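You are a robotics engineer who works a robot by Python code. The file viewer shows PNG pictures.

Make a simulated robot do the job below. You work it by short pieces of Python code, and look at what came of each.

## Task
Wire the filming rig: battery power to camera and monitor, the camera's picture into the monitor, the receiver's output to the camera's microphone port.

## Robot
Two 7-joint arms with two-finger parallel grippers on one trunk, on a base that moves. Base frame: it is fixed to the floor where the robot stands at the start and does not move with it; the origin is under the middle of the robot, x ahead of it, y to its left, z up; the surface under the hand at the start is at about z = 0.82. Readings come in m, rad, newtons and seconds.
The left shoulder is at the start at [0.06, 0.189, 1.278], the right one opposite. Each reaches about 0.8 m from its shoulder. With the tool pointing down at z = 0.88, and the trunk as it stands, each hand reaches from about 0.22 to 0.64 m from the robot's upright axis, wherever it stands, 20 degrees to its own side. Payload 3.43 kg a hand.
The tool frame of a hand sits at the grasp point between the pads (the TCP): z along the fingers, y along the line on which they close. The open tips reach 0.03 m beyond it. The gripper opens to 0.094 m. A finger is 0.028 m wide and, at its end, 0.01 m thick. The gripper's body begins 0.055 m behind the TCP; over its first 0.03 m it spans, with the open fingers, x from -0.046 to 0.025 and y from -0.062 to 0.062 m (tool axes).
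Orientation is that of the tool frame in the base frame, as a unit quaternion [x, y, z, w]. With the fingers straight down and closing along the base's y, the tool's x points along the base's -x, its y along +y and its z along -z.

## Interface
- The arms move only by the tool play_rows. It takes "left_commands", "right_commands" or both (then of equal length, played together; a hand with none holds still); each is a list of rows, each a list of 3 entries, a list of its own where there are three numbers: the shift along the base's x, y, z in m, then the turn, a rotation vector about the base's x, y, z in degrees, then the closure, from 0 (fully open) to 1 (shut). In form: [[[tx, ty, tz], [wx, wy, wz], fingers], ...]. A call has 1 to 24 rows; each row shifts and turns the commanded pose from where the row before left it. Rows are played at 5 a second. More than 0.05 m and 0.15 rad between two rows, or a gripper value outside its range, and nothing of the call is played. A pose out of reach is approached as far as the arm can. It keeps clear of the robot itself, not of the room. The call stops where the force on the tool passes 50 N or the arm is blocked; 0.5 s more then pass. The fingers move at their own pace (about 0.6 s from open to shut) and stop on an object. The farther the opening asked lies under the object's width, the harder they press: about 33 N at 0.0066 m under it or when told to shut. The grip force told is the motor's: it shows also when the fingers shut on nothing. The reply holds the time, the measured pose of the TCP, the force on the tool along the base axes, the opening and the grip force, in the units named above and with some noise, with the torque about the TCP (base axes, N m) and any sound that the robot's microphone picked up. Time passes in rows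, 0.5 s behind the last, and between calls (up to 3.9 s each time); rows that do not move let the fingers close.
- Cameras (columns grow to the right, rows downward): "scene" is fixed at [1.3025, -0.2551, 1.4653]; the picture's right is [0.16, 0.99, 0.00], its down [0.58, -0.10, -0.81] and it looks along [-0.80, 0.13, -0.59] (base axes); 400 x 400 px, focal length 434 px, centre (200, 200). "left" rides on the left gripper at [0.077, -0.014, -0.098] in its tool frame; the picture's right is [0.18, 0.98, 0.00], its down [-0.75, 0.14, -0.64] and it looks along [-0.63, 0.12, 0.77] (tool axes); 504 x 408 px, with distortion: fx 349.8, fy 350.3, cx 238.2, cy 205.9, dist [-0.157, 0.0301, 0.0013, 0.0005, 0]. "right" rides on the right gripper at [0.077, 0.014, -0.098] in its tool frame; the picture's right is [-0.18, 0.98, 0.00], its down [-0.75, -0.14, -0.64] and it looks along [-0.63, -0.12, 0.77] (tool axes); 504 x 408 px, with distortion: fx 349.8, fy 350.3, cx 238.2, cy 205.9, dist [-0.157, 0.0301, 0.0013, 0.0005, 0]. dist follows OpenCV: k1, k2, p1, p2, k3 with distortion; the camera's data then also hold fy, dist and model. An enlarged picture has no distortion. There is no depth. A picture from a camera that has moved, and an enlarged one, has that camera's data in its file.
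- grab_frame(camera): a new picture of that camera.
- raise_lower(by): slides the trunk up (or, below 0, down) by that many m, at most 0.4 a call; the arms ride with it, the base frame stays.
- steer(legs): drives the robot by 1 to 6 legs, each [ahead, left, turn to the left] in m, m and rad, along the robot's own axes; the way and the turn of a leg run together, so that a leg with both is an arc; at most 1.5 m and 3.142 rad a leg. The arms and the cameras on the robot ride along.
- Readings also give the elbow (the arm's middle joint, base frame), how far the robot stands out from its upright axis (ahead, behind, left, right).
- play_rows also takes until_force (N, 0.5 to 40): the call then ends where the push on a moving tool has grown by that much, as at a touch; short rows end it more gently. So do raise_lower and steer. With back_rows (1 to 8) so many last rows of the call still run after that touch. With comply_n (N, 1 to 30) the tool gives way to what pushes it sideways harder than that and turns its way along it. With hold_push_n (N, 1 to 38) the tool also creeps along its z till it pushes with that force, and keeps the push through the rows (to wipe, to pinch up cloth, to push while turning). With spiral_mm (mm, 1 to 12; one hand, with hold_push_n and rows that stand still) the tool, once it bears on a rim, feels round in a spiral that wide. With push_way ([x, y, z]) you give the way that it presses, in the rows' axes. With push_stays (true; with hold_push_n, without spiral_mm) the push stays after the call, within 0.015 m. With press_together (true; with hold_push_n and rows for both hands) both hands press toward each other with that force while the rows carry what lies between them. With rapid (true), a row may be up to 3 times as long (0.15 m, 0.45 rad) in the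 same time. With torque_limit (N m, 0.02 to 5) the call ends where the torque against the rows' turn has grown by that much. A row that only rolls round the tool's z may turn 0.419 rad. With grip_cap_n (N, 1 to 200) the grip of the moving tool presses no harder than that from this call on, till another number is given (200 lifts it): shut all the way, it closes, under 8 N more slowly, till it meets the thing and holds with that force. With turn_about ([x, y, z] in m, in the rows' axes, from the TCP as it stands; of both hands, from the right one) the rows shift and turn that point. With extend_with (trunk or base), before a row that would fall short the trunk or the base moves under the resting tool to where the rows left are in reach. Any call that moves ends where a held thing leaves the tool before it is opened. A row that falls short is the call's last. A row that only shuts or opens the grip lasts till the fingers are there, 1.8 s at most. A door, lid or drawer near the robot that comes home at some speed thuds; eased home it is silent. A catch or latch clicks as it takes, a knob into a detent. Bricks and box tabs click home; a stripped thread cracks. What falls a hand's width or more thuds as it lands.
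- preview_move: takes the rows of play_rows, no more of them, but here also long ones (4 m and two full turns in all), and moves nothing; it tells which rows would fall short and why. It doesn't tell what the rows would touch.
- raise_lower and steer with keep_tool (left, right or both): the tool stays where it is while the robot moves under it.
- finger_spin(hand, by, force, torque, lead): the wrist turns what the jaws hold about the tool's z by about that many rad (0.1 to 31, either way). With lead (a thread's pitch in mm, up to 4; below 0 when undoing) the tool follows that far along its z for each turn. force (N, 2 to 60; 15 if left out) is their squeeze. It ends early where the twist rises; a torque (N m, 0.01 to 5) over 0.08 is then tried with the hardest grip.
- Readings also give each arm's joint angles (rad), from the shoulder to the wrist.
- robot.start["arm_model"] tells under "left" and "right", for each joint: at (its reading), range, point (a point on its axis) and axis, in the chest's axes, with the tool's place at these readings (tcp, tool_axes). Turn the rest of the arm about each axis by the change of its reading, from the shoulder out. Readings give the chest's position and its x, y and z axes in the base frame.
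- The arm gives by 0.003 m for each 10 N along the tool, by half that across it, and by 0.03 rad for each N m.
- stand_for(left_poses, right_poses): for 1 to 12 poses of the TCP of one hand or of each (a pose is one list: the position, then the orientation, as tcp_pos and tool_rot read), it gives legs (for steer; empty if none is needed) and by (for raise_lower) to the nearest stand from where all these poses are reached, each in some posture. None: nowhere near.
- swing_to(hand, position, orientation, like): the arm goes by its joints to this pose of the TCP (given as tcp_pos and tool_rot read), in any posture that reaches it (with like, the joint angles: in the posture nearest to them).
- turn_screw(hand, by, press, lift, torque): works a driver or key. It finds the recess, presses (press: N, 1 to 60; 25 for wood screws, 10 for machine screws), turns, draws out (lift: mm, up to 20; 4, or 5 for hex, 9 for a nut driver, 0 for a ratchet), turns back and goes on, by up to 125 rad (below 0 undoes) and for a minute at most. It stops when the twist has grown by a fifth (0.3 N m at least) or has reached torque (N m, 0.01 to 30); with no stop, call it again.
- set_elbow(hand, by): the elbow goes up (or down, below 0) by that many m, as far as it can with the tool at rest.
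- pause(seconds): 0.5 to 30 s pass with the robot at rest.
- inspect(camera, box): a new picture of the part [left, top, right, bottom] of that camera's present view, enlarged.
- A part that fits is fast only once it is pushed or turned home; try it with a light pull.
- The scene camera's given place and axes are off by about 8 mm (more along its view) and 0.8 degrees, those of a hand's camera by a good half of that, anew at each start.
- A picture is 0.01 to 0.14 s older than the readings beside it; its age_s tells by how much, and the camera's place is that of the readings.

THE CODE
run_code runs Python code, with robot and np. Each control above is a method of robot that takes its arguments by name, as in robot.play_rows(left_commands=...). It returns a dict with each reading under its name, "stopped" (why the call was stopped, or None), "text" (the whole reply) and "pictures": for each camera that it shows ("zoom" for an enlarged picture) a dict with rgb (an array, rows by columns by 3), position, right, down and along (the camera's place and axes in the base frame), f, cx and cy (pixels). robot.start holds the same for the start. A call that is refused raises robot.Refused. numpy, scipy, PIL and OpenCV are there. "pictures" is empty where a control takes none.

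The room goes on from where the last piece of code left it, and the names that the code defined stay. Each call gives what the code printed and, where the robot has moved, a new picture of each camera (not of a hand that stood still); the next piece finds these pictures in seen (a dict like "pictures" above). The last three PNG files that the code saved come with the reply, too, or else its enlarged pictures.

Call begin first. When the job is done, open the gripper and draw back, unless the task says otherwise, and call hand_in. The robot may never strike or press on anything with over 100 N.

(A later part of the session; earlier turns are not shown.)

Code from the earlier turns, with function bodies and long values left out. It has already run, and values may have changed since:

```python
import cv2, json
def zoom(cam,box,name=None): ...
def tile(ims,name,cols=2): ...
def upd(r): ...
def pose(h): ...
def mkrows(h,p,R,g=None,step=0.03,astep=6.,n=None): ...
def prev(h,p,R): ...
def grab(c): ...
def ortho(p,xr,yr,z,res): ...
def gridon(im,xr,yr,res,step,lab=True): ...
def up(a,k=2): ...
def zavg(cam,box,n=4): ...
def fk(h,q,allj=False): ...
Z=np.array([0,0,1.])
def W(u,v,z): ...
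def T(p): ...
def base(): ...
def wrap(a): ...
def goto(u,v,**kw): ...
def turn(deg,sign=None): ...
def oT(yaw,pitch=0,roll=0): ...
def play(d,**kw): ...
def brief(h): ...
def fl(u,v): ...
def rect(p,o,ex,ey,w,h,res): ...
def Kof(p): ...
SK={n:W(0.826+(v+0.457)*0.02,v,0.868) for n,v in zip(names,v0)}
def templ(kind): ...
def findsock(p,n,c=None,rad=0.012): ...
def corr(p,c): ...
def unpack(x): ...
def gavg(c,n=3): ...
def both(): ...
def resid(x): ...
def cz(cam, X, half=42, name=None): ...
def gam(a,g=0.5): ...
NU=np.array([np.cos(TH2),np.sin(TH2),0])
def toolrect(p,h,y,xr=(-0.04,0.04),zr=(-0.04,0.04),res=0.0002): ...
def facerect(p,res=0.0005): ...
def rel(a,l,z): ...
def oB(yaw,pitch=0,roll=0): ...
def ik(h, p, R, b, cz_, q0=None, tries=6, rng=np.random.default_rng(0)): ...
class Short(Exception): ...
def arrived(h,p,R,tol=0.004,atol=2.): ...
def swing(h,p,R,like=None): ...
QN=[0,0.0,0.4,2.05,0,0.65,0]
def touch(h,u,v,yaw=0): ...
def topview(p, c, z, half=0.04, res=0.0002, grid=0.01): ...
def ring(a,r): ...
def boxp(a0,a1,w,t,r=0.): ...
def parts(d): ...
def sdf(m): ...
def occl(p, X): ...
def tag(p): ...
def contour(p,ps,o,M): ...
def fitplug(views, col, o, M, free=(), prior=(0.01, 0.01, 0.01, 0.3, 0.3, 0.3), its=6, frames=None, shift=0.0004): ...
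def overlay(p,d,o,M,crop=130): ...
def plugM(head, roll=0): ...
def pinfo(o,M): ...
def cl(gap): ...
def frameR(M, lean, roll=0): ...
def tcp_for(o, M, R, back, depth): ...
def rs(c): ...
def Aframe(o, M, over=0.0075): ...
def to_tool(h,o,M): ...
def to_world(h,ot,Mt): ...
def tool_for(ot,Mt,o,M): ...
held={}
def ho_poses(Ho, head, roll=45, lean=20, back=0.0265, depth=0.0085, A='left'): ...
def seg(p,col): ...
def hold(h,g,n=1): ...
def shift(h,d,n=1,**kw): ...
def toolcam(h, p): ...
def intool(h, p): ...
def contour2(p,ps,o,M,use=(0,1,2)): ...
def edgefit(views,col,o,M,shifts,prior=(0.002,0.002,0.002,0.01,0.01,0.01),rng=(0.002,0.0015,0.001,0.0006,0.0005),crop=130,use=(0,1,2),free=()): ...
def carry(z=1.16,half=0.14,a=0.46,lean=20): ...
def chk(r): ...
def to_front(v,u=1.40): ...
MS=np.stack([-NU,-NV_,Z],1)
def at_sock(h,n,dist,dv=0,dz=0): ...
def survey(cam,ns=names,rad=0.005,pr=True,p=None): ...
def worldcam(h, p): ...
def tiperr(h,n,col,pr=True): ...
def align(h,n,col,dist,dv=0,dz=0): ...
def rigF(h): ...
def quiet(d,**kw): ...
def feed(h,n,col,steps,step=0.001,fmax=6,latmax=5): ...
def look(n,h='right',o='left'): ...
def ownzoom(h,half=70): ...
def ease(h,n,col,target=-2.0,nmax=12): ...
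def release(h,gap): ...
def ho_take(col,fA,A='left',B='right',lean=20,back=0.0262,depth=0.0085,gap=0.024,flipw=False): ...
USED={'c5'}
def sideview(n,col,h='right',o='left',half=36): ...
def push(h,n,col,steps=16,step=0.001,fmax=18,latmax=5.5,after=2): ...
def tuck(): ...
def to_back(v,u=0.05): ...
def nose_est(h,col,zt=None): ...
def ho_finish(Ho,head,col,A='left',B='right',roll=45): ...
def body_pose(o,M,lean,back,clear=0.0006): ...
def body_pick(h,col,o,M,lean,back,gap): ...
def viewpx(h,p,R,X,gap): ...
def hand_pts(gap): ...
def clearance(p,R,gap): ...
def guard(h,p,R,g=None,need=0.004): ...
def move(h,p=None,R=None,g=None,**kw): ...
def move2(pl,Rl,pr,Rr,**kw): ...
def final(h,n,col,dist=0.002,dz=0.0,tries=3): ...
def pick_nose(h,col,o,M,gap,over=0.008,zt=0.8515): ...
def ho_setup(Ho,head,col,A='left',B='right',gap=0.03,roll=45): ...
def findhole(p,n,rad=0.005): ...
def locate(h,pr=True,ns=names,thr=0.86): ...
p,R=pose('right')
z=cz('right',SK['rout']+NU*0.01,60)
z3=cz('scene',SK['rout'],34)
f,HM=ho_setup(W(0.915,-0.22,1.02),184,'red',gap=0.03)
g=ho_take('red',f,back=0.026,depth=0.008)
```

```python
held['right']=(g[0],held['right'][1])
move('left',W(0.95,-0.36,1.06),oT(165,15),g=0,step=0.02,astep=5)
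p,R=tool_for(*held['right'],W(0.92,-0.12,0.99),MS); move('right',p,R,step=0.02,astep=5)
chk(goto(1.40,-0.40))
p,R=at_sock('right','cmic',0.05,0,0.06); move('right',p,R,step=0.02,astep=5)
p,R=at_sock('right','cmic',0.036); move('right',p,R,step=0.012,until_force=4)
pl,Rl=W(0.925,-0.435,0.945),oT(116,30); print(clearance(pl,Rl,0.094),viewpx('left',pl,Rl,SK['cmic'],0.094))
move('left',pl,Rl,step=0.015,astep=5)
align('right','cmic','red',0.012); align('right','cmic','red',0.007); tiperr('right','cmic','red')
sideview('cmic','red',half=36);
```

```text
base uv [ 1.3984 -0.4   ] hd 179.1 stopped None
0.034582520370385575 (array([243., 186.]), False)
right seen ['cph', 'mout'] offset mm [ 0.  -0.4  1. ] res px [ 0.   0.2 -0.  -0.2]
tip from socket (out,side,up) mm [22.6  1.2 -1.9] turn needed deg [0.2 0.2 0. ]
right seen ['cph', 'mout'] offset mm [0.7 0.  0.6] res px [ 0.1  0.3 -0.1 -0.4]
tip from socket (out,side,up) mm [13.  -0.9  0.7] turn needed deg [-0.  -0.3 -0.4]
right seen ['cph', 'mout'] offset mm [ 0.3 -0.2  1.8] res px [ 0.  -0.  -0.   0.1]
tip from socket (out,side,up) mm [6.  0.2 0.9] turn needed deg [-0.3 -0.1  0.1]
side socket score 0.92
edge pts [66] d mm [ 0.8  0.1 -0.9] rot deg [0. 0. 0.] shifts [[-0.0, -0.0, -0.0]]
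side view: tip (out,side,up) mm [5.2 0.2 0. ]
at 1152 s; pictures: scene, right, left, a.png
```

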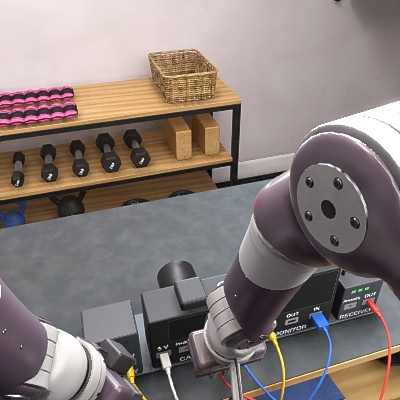

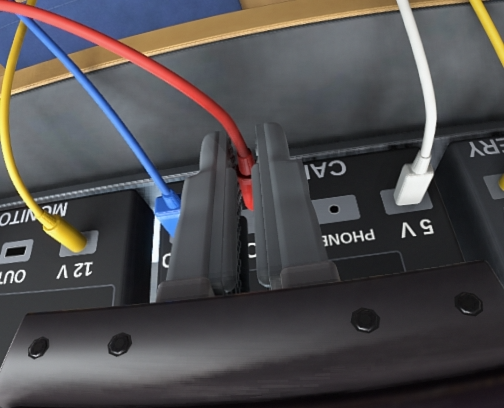

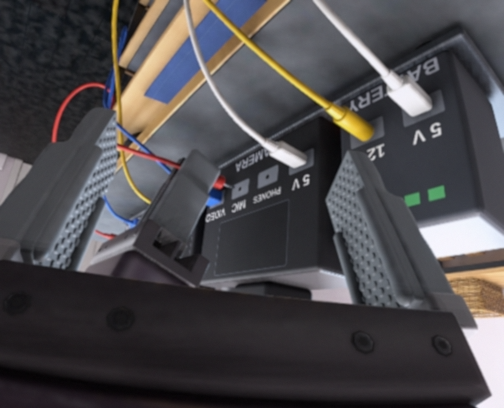

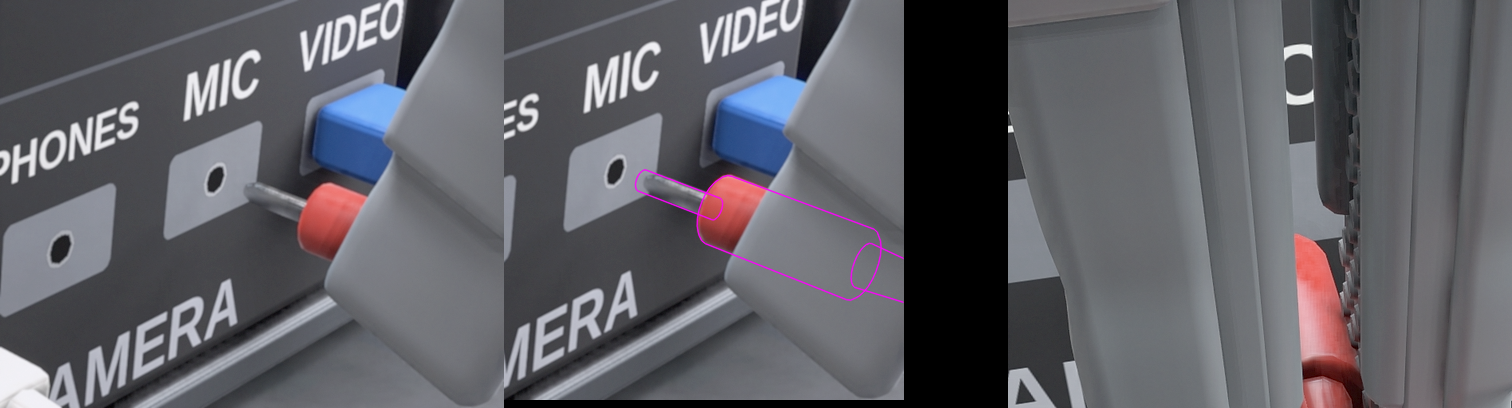

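```python
final('right','cmic','red',0.002,0.0007)
push('right','cmic','red',steps=30,fmax=18); zl=look('cmic')
```

```text
tip [6.  0.2 0.9]
tip [ 2.5 -0.4 -0.4]
tip [2.8 0.7 1.4]
tip [1.7 0.4 0.8]
0 tip mm [ 1.1 -0.6  1.2] F [-0.3 -0.1  0.3]
1 tip mm [ 0.1 -0.6  1. ] F [ 0.   0.  -0.3]
2 tip mm [ 0.  -0.6  1.1] F [-0.   0.4 -0.2]
3 tip mm [-2.  -0.8  0.6] F [ 0.5  0.6 -0.1]
4 tip mm [-2.8 -0.2  0.4] F [0.8 1.6 0.2]
5 tip mm [-3.5 -0.1  0.6] F [ 2.1  2.  -0.5]
6 tip mm [-3.8 -0.   0.6] F [ 2.9  0.9 -0.1]
7 tip mm [-4.6 -0.2  0.3] F [ 2.9  2.3 -0.3]
8 tip mm [-4.8 -0.1  0.6] F [ 4.2  2.  -0.1]
9 tip mm [-6.5 -0.1  0.3] F [ 2.8  1.9 -0.2]
10 tip mm [-8.4 -0.3 -0.2] F [2.8 0.9 0.2]
11 tip mm [-7.3  0.1  0.8] F [4.9 0.4 0.3]
12 tip mm [-7.7  0.1  0.9] F [ 6.3 -0.1  0.3]
13 tip mm [-10.2  -0.5  -0.5] F [ 6.8 -0.7  0.6]
14 tip mm [-8.9 -0.   0.6] F [ 8.4 -1.3  1. ]
15 tip mm [-10.1  -0.1   0.2] F [10.3 -0.5  1.4]
16 tip mm [-10.4  -0.1   0.2] F [11.3 -0.7  1.9]
TXT ['heard: snap']
17 tip mm [-13.4  -0.2  -0.1] F [ 8.5 -0.5  0.7]
18 tip mm [-14.5  -0.1   0.1] F [8.6 0.4 1.4]
19 tip mm [-14.9  -0.2  -0. ] F [10.2 -2.2  1.4]
at 1173 s; pictures: scene, right, a.png
```

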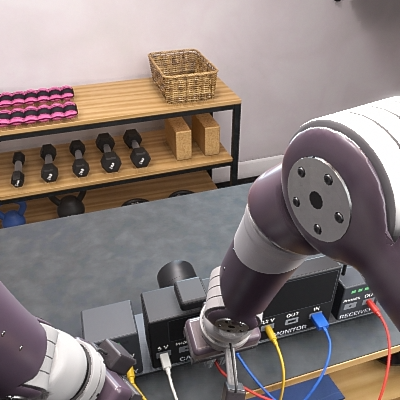

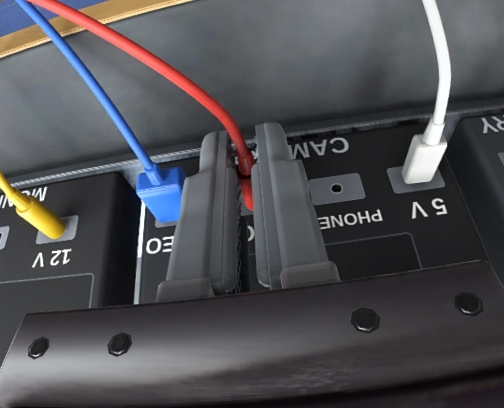

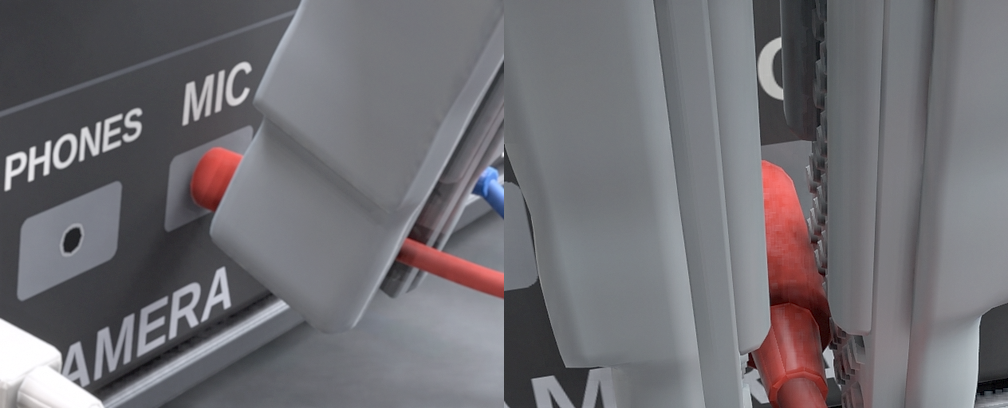

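```python
feed('right','cmic','red',1,fmax=12.5)
ease('right','cmic','red',target=-1.5); USED.add('cmic')
release('right',0.018)
p,R=pose('right'); move('right',p+NU*0.04+Z*0.04,R,step=0.015)
move2(W(0.95,-0.50,1.02),oT(170,10),W(0.95,-0.22,1.02),oT(180,10),step=0.02,astep=5)
quiet({'left':[[[0,0,0],[0,0,0],0.]]*3,'right':[[[0,0,0],[0,0,0],0.]]*3})
chk(goto(1.33,-0.30))
swing('right',W(0.93,-0.13,1.05),oT(180,0),[0,0.3,0.6,1.6,0,0.5,0])
move2(W(0.885,-0.41,1.01),oT(180,-12),W(0.885,-0.17,1.03),oT(180,-12),step=0.02,astep=4)
```

```text
0 tip mm [-14.9  -0.2  -0. ] F [12.7 -0.5  3.2] tq [-0.01, -0.08, 0.03] rot [-0.   0.5  0. ]
ease tip [-14.9  -0.2   0. ] F [7.  0.5 2.1]
ease tip [-14.9  -0.1   0.1] F [ 0.8 -0.3 -0.2]
ease tip [-14.9  -0.1   0. ] F [-0.9 -0.7  1. ]
ease tip [-14.9  -0.1   0. ] F [-5.6 -0.7  0.2]
right uvz [ 0.8625 -0.2971  0.8858] z [-0.34   0.004 -0.941] x [ 0.94  -0.017 -0.34 ] F [-0.1 -0.6  0.3] gap 0.0184 gf 0.1 q [-0.23  1.   -0.04  1.79 -1.05  0.09  1.26]
base uv [ 1.3317 -0.2996] hd 179.3 stopped None
right uvz [ 0.93   -0.1296  1.0506] z [-0.004 -0.002 -1.   ] x [ 1.    -0.003 -0.004] F [-1.1  0.5 -0.7] gap 0.0938 gf 0.1 q [-0.07  0.61 -0.48  2.34  0.    0.68  0.06]
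TXT ['right hand out of reach, approached as far as the arm can: row 7 (row 7: joint 6 at its end (1 is at the shoulder); short by 0.007 m and 0.035 rad)']
right uvz [ 0.8909 -0.1665  1.0324] z [ 0.182  0.003 -0.983] x [0.983 0.003 0.182] F [-0.1 -0.4  0. ] gap 0.0938 gf 0.0 q [-0.15  0.83 -0.47  2.    0.02  0.96  0.12]
Traceback (most recent call last):
  File "code138", line 10, in <module>
    move2(W(0.885,-0.41,1.01),oT(180,-12),W(0.885,-0.17,1.03),oT(180,-12),step=0.02,astep=4)
    ~~~~~^^^^^^^^^^^^^^^^^^^^^^^^^^^^^^^^^^^^^^^^^^^^^^^^^^^^^^^^^^^^^^^^^^^^^^^^^^^^^^^^^^^
  File "code97", line 28, in move2
    guard('left',pl,Rl); guard('right',pr,Rr); return _move2(pl,Rl,pr,Rr,**kw)
                                                      ~~~~~~^^^^^^^^^^^^^^^^^^
  File "code21", line 15, in move2
    arrived('left',pl,Rl);arrived('right',pr,Rr); return r
                          ~~~~~~~^^^^^^^^^^^^^^^
  File "code21", line 7, in arrived
    brief(h); raise Short('%s short by %.4f m %.1f deg'%(h,e,a))
              ^^^^^^^^^^^^^^^^^^^^^^^^^^^^^^^^^^^^^^^^^^^^^^^^^^
Short: right short by 0.0073 m 1.5 deg
at 1194 s; pictures: scene, right, left
```

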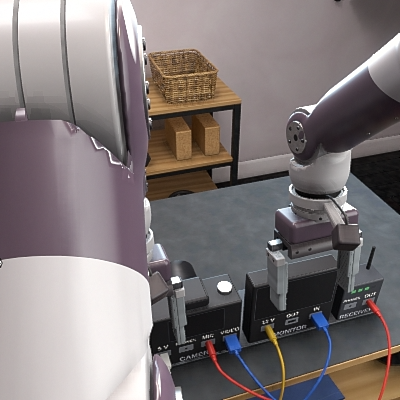

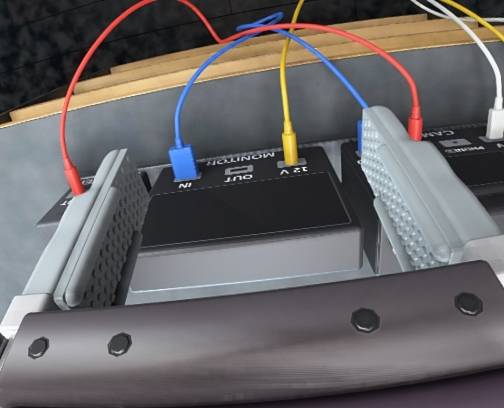

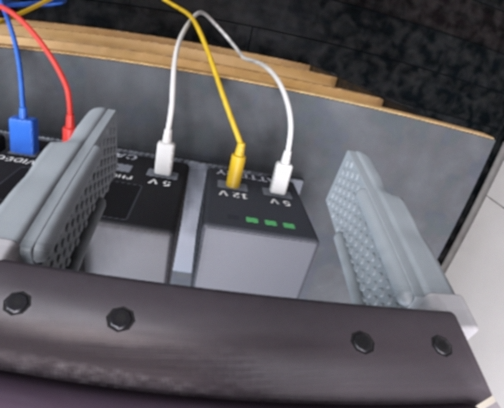

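```python
def shot(cam,n):
    z=cz(cam,SK[n]+NU*0.008,34); a=gam(z,0.75)[44:364,92:412][::-1,::-1].copy(); cv2.putText(a,n,(5,20),0,0.7,(0,255,0),2); return a
ims=[shot('left',n) for n in('b5','b12','c5')]+[shot('right',n) for n in('m12','min','rout')]
move2(W(0.885,-0.46,1.01),oT(180,-8),W(0.895,-0.26,1.03),oT(180,-8),step=0.02,astep=4)
ims+=[shot('right',n) for n in('cmic','cvid')]
tile(ims,'a.png',4)
```

```text
at 1195 s; pictures: scene, right, left, a.png
```

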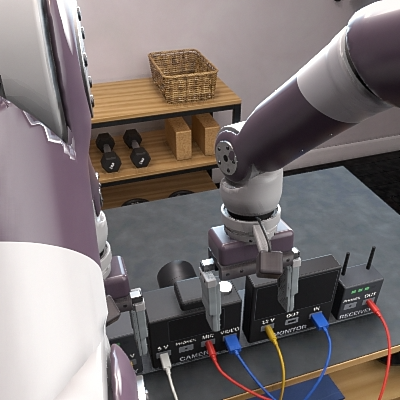

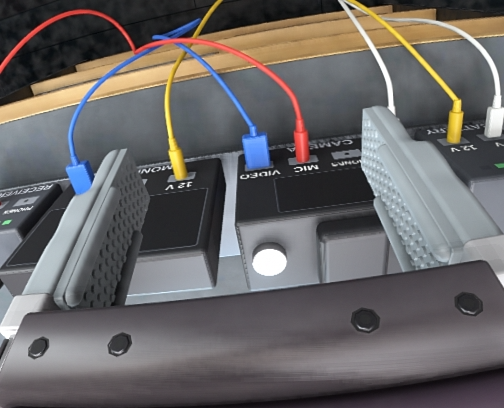

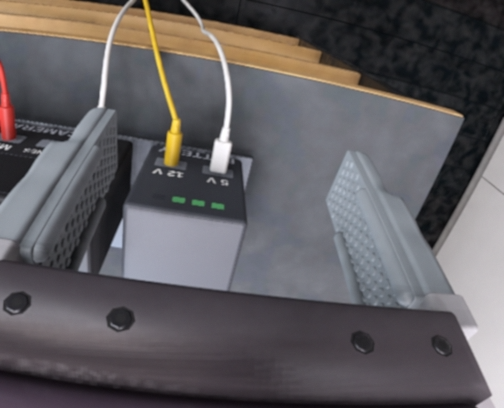

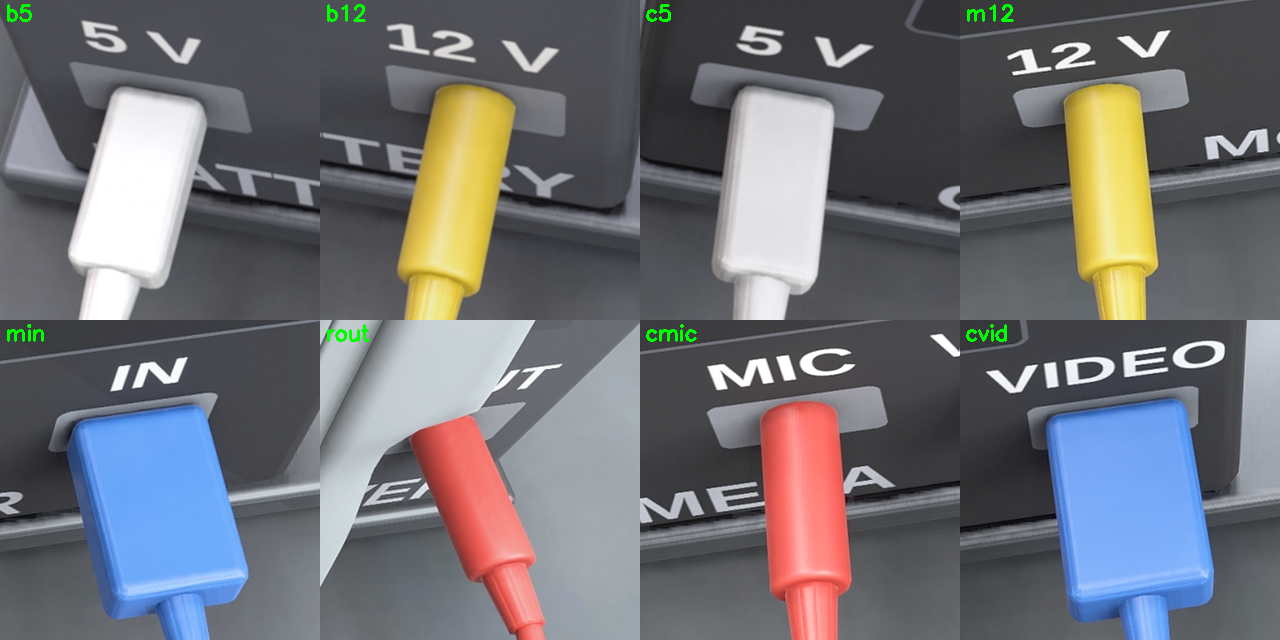

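```python
tuck()
b=T([*base()[:2],0]); chk(goto(1.55,b[1])); chk(goto(1.55,0.45))
upd(robot.pause(seconds=10))
survey('scene')
tile([zoom('scene',[80,300,180,400]),zoom('scene',[150,290,260,400]),zoom('scene',[250,260,390,400])],'a.png',3)
brief('left');brief('right')
```

```text
TXT ['right hand out of reach, approached as far as the arm can: row 2 (row 2: joint 6 at its end (1 is at the shoulder); short by 0.011 m and 0.0 rad)']
left uvz [ 0.8995 -0.46    1.0489] z [ 0.142 -0.    -0.99 ] x [ 0.99  -0.001  0.142] F [-0.4 -0.6  0.2] gap 0.0938 gf 0.2 q [-0.06  0.6  -0.17  1.96  0.01  0.88  0.07]
Traceback (most recent call last):
  File "code59", line 8, in tuck
    move2(pl+Z*0.06+NU*0.02,Rl,pr+Z*0.06+NU*0.02,Rr_)
    ~~~~~^^^^^^^^^^^^^^^^^^^^^^^^^^^^^^^^^^^^^^^^^^^^
  File "code97", line 28, in move2
    guard('left',pl,Rl); guard('right',pr,Rr); return _move2(pl,Rl,pr,Rr,**kw)
                                                      ~~~~~~^^^^^^^^^^^^^^^^^^
  File "code21", line 15, in move2
    arrived('left',pl,Rl);arrived('right',pr,Rr); return r
    ~~~~~~~^^^^^^^^^^^^^^
  File "code21", line 7, in arrived
    brief(h); raise Short('%s short by %.4f m %.1f deg'%(h,e,a))
              ^^^^^^^^^^^^^^^^^^^^^^^^^^^^^^^^^^^^^^^^^^^^^^^^^^
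Short: left short by 0.0201 m 0.0 deg
at 1197 s; pictures: scene, right, left
```

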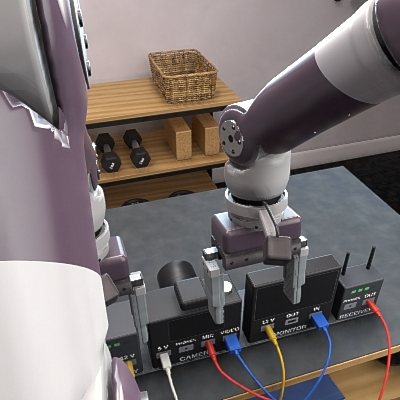

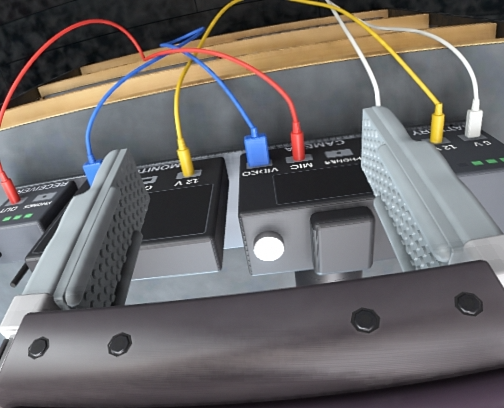

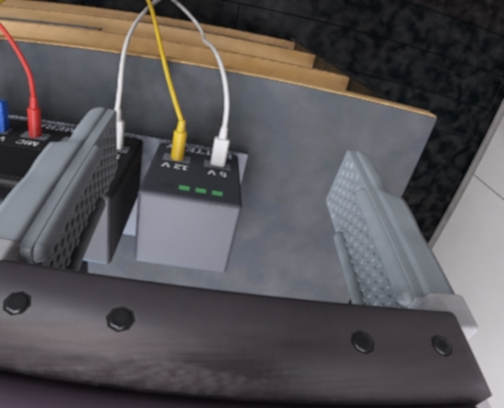

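```python
upd(robot.raise_lower(by=0.12))
b=T([*base()[:2],0]); chk(goto(1.58,b[1]))
swing('right',rel(0.38,-0.19,1.16),oB(0),QN); swing('left',rel(0.38,0.19,1.16),oB(0),QN)
chk(goto(1.58,0.45))
upd(robot.pause(seconds=10))
survey('scene')
tile([zoom('scene',[80,300,180,400]),zoom('scene',[150,290,260,400]),zoom('scene',[250,260,390,400])],'a.png',3)
```

```text
base uv [ 1.5829 -0.2985] hd 179.0 stopped None
right uvz [ 1.2076 -0.1011  1.1594] z [ 0.002 -0.    -1.   ] x [ 1.    -0.017  0.002] F [ 0.2 -0.7  0.2] gap 0.0938 gf 0.1 q [ 0.02  0.56 -0.48  2.44  0.    0.61 -0.02]
left uvz [ 1.1996 -0.4791  1.1592] z [ 0.004 -0.002 -1.   ] x [ 1.    -0.013  0.004] F [ 1.6 -0.2  0.4] gap 0.0938 gf 0.1 q [-0.01  0.18  0.24  2.06 -0.    0.66  0.02]
base uv [1.5818 0.4382] hd 178.5 stopped None
scene {'cph': [-0.0, 0.1], 'mout': [-0.2, 0.4], 'rph': [-0.1, 0.2]}
at 1220 s; pictures: scene, right, left, a.png
```

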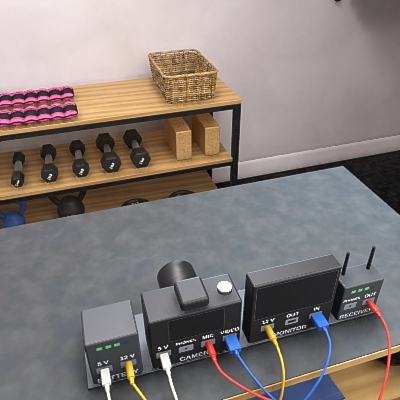

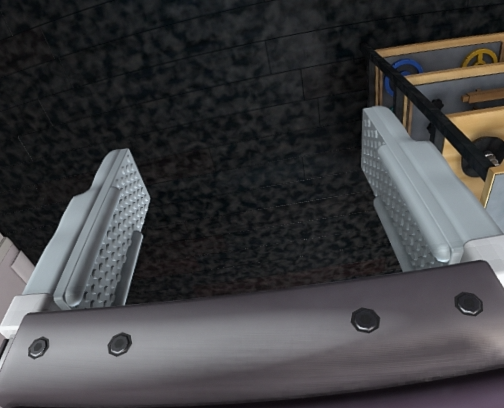

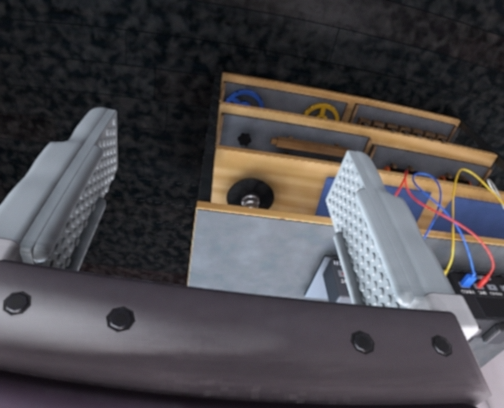

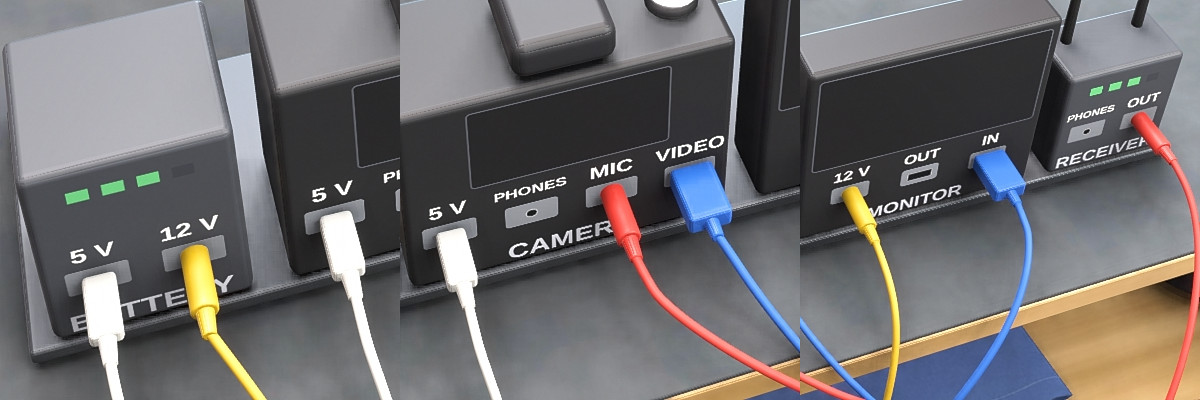

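Request:
hand_in()

```text
Handed in.
```

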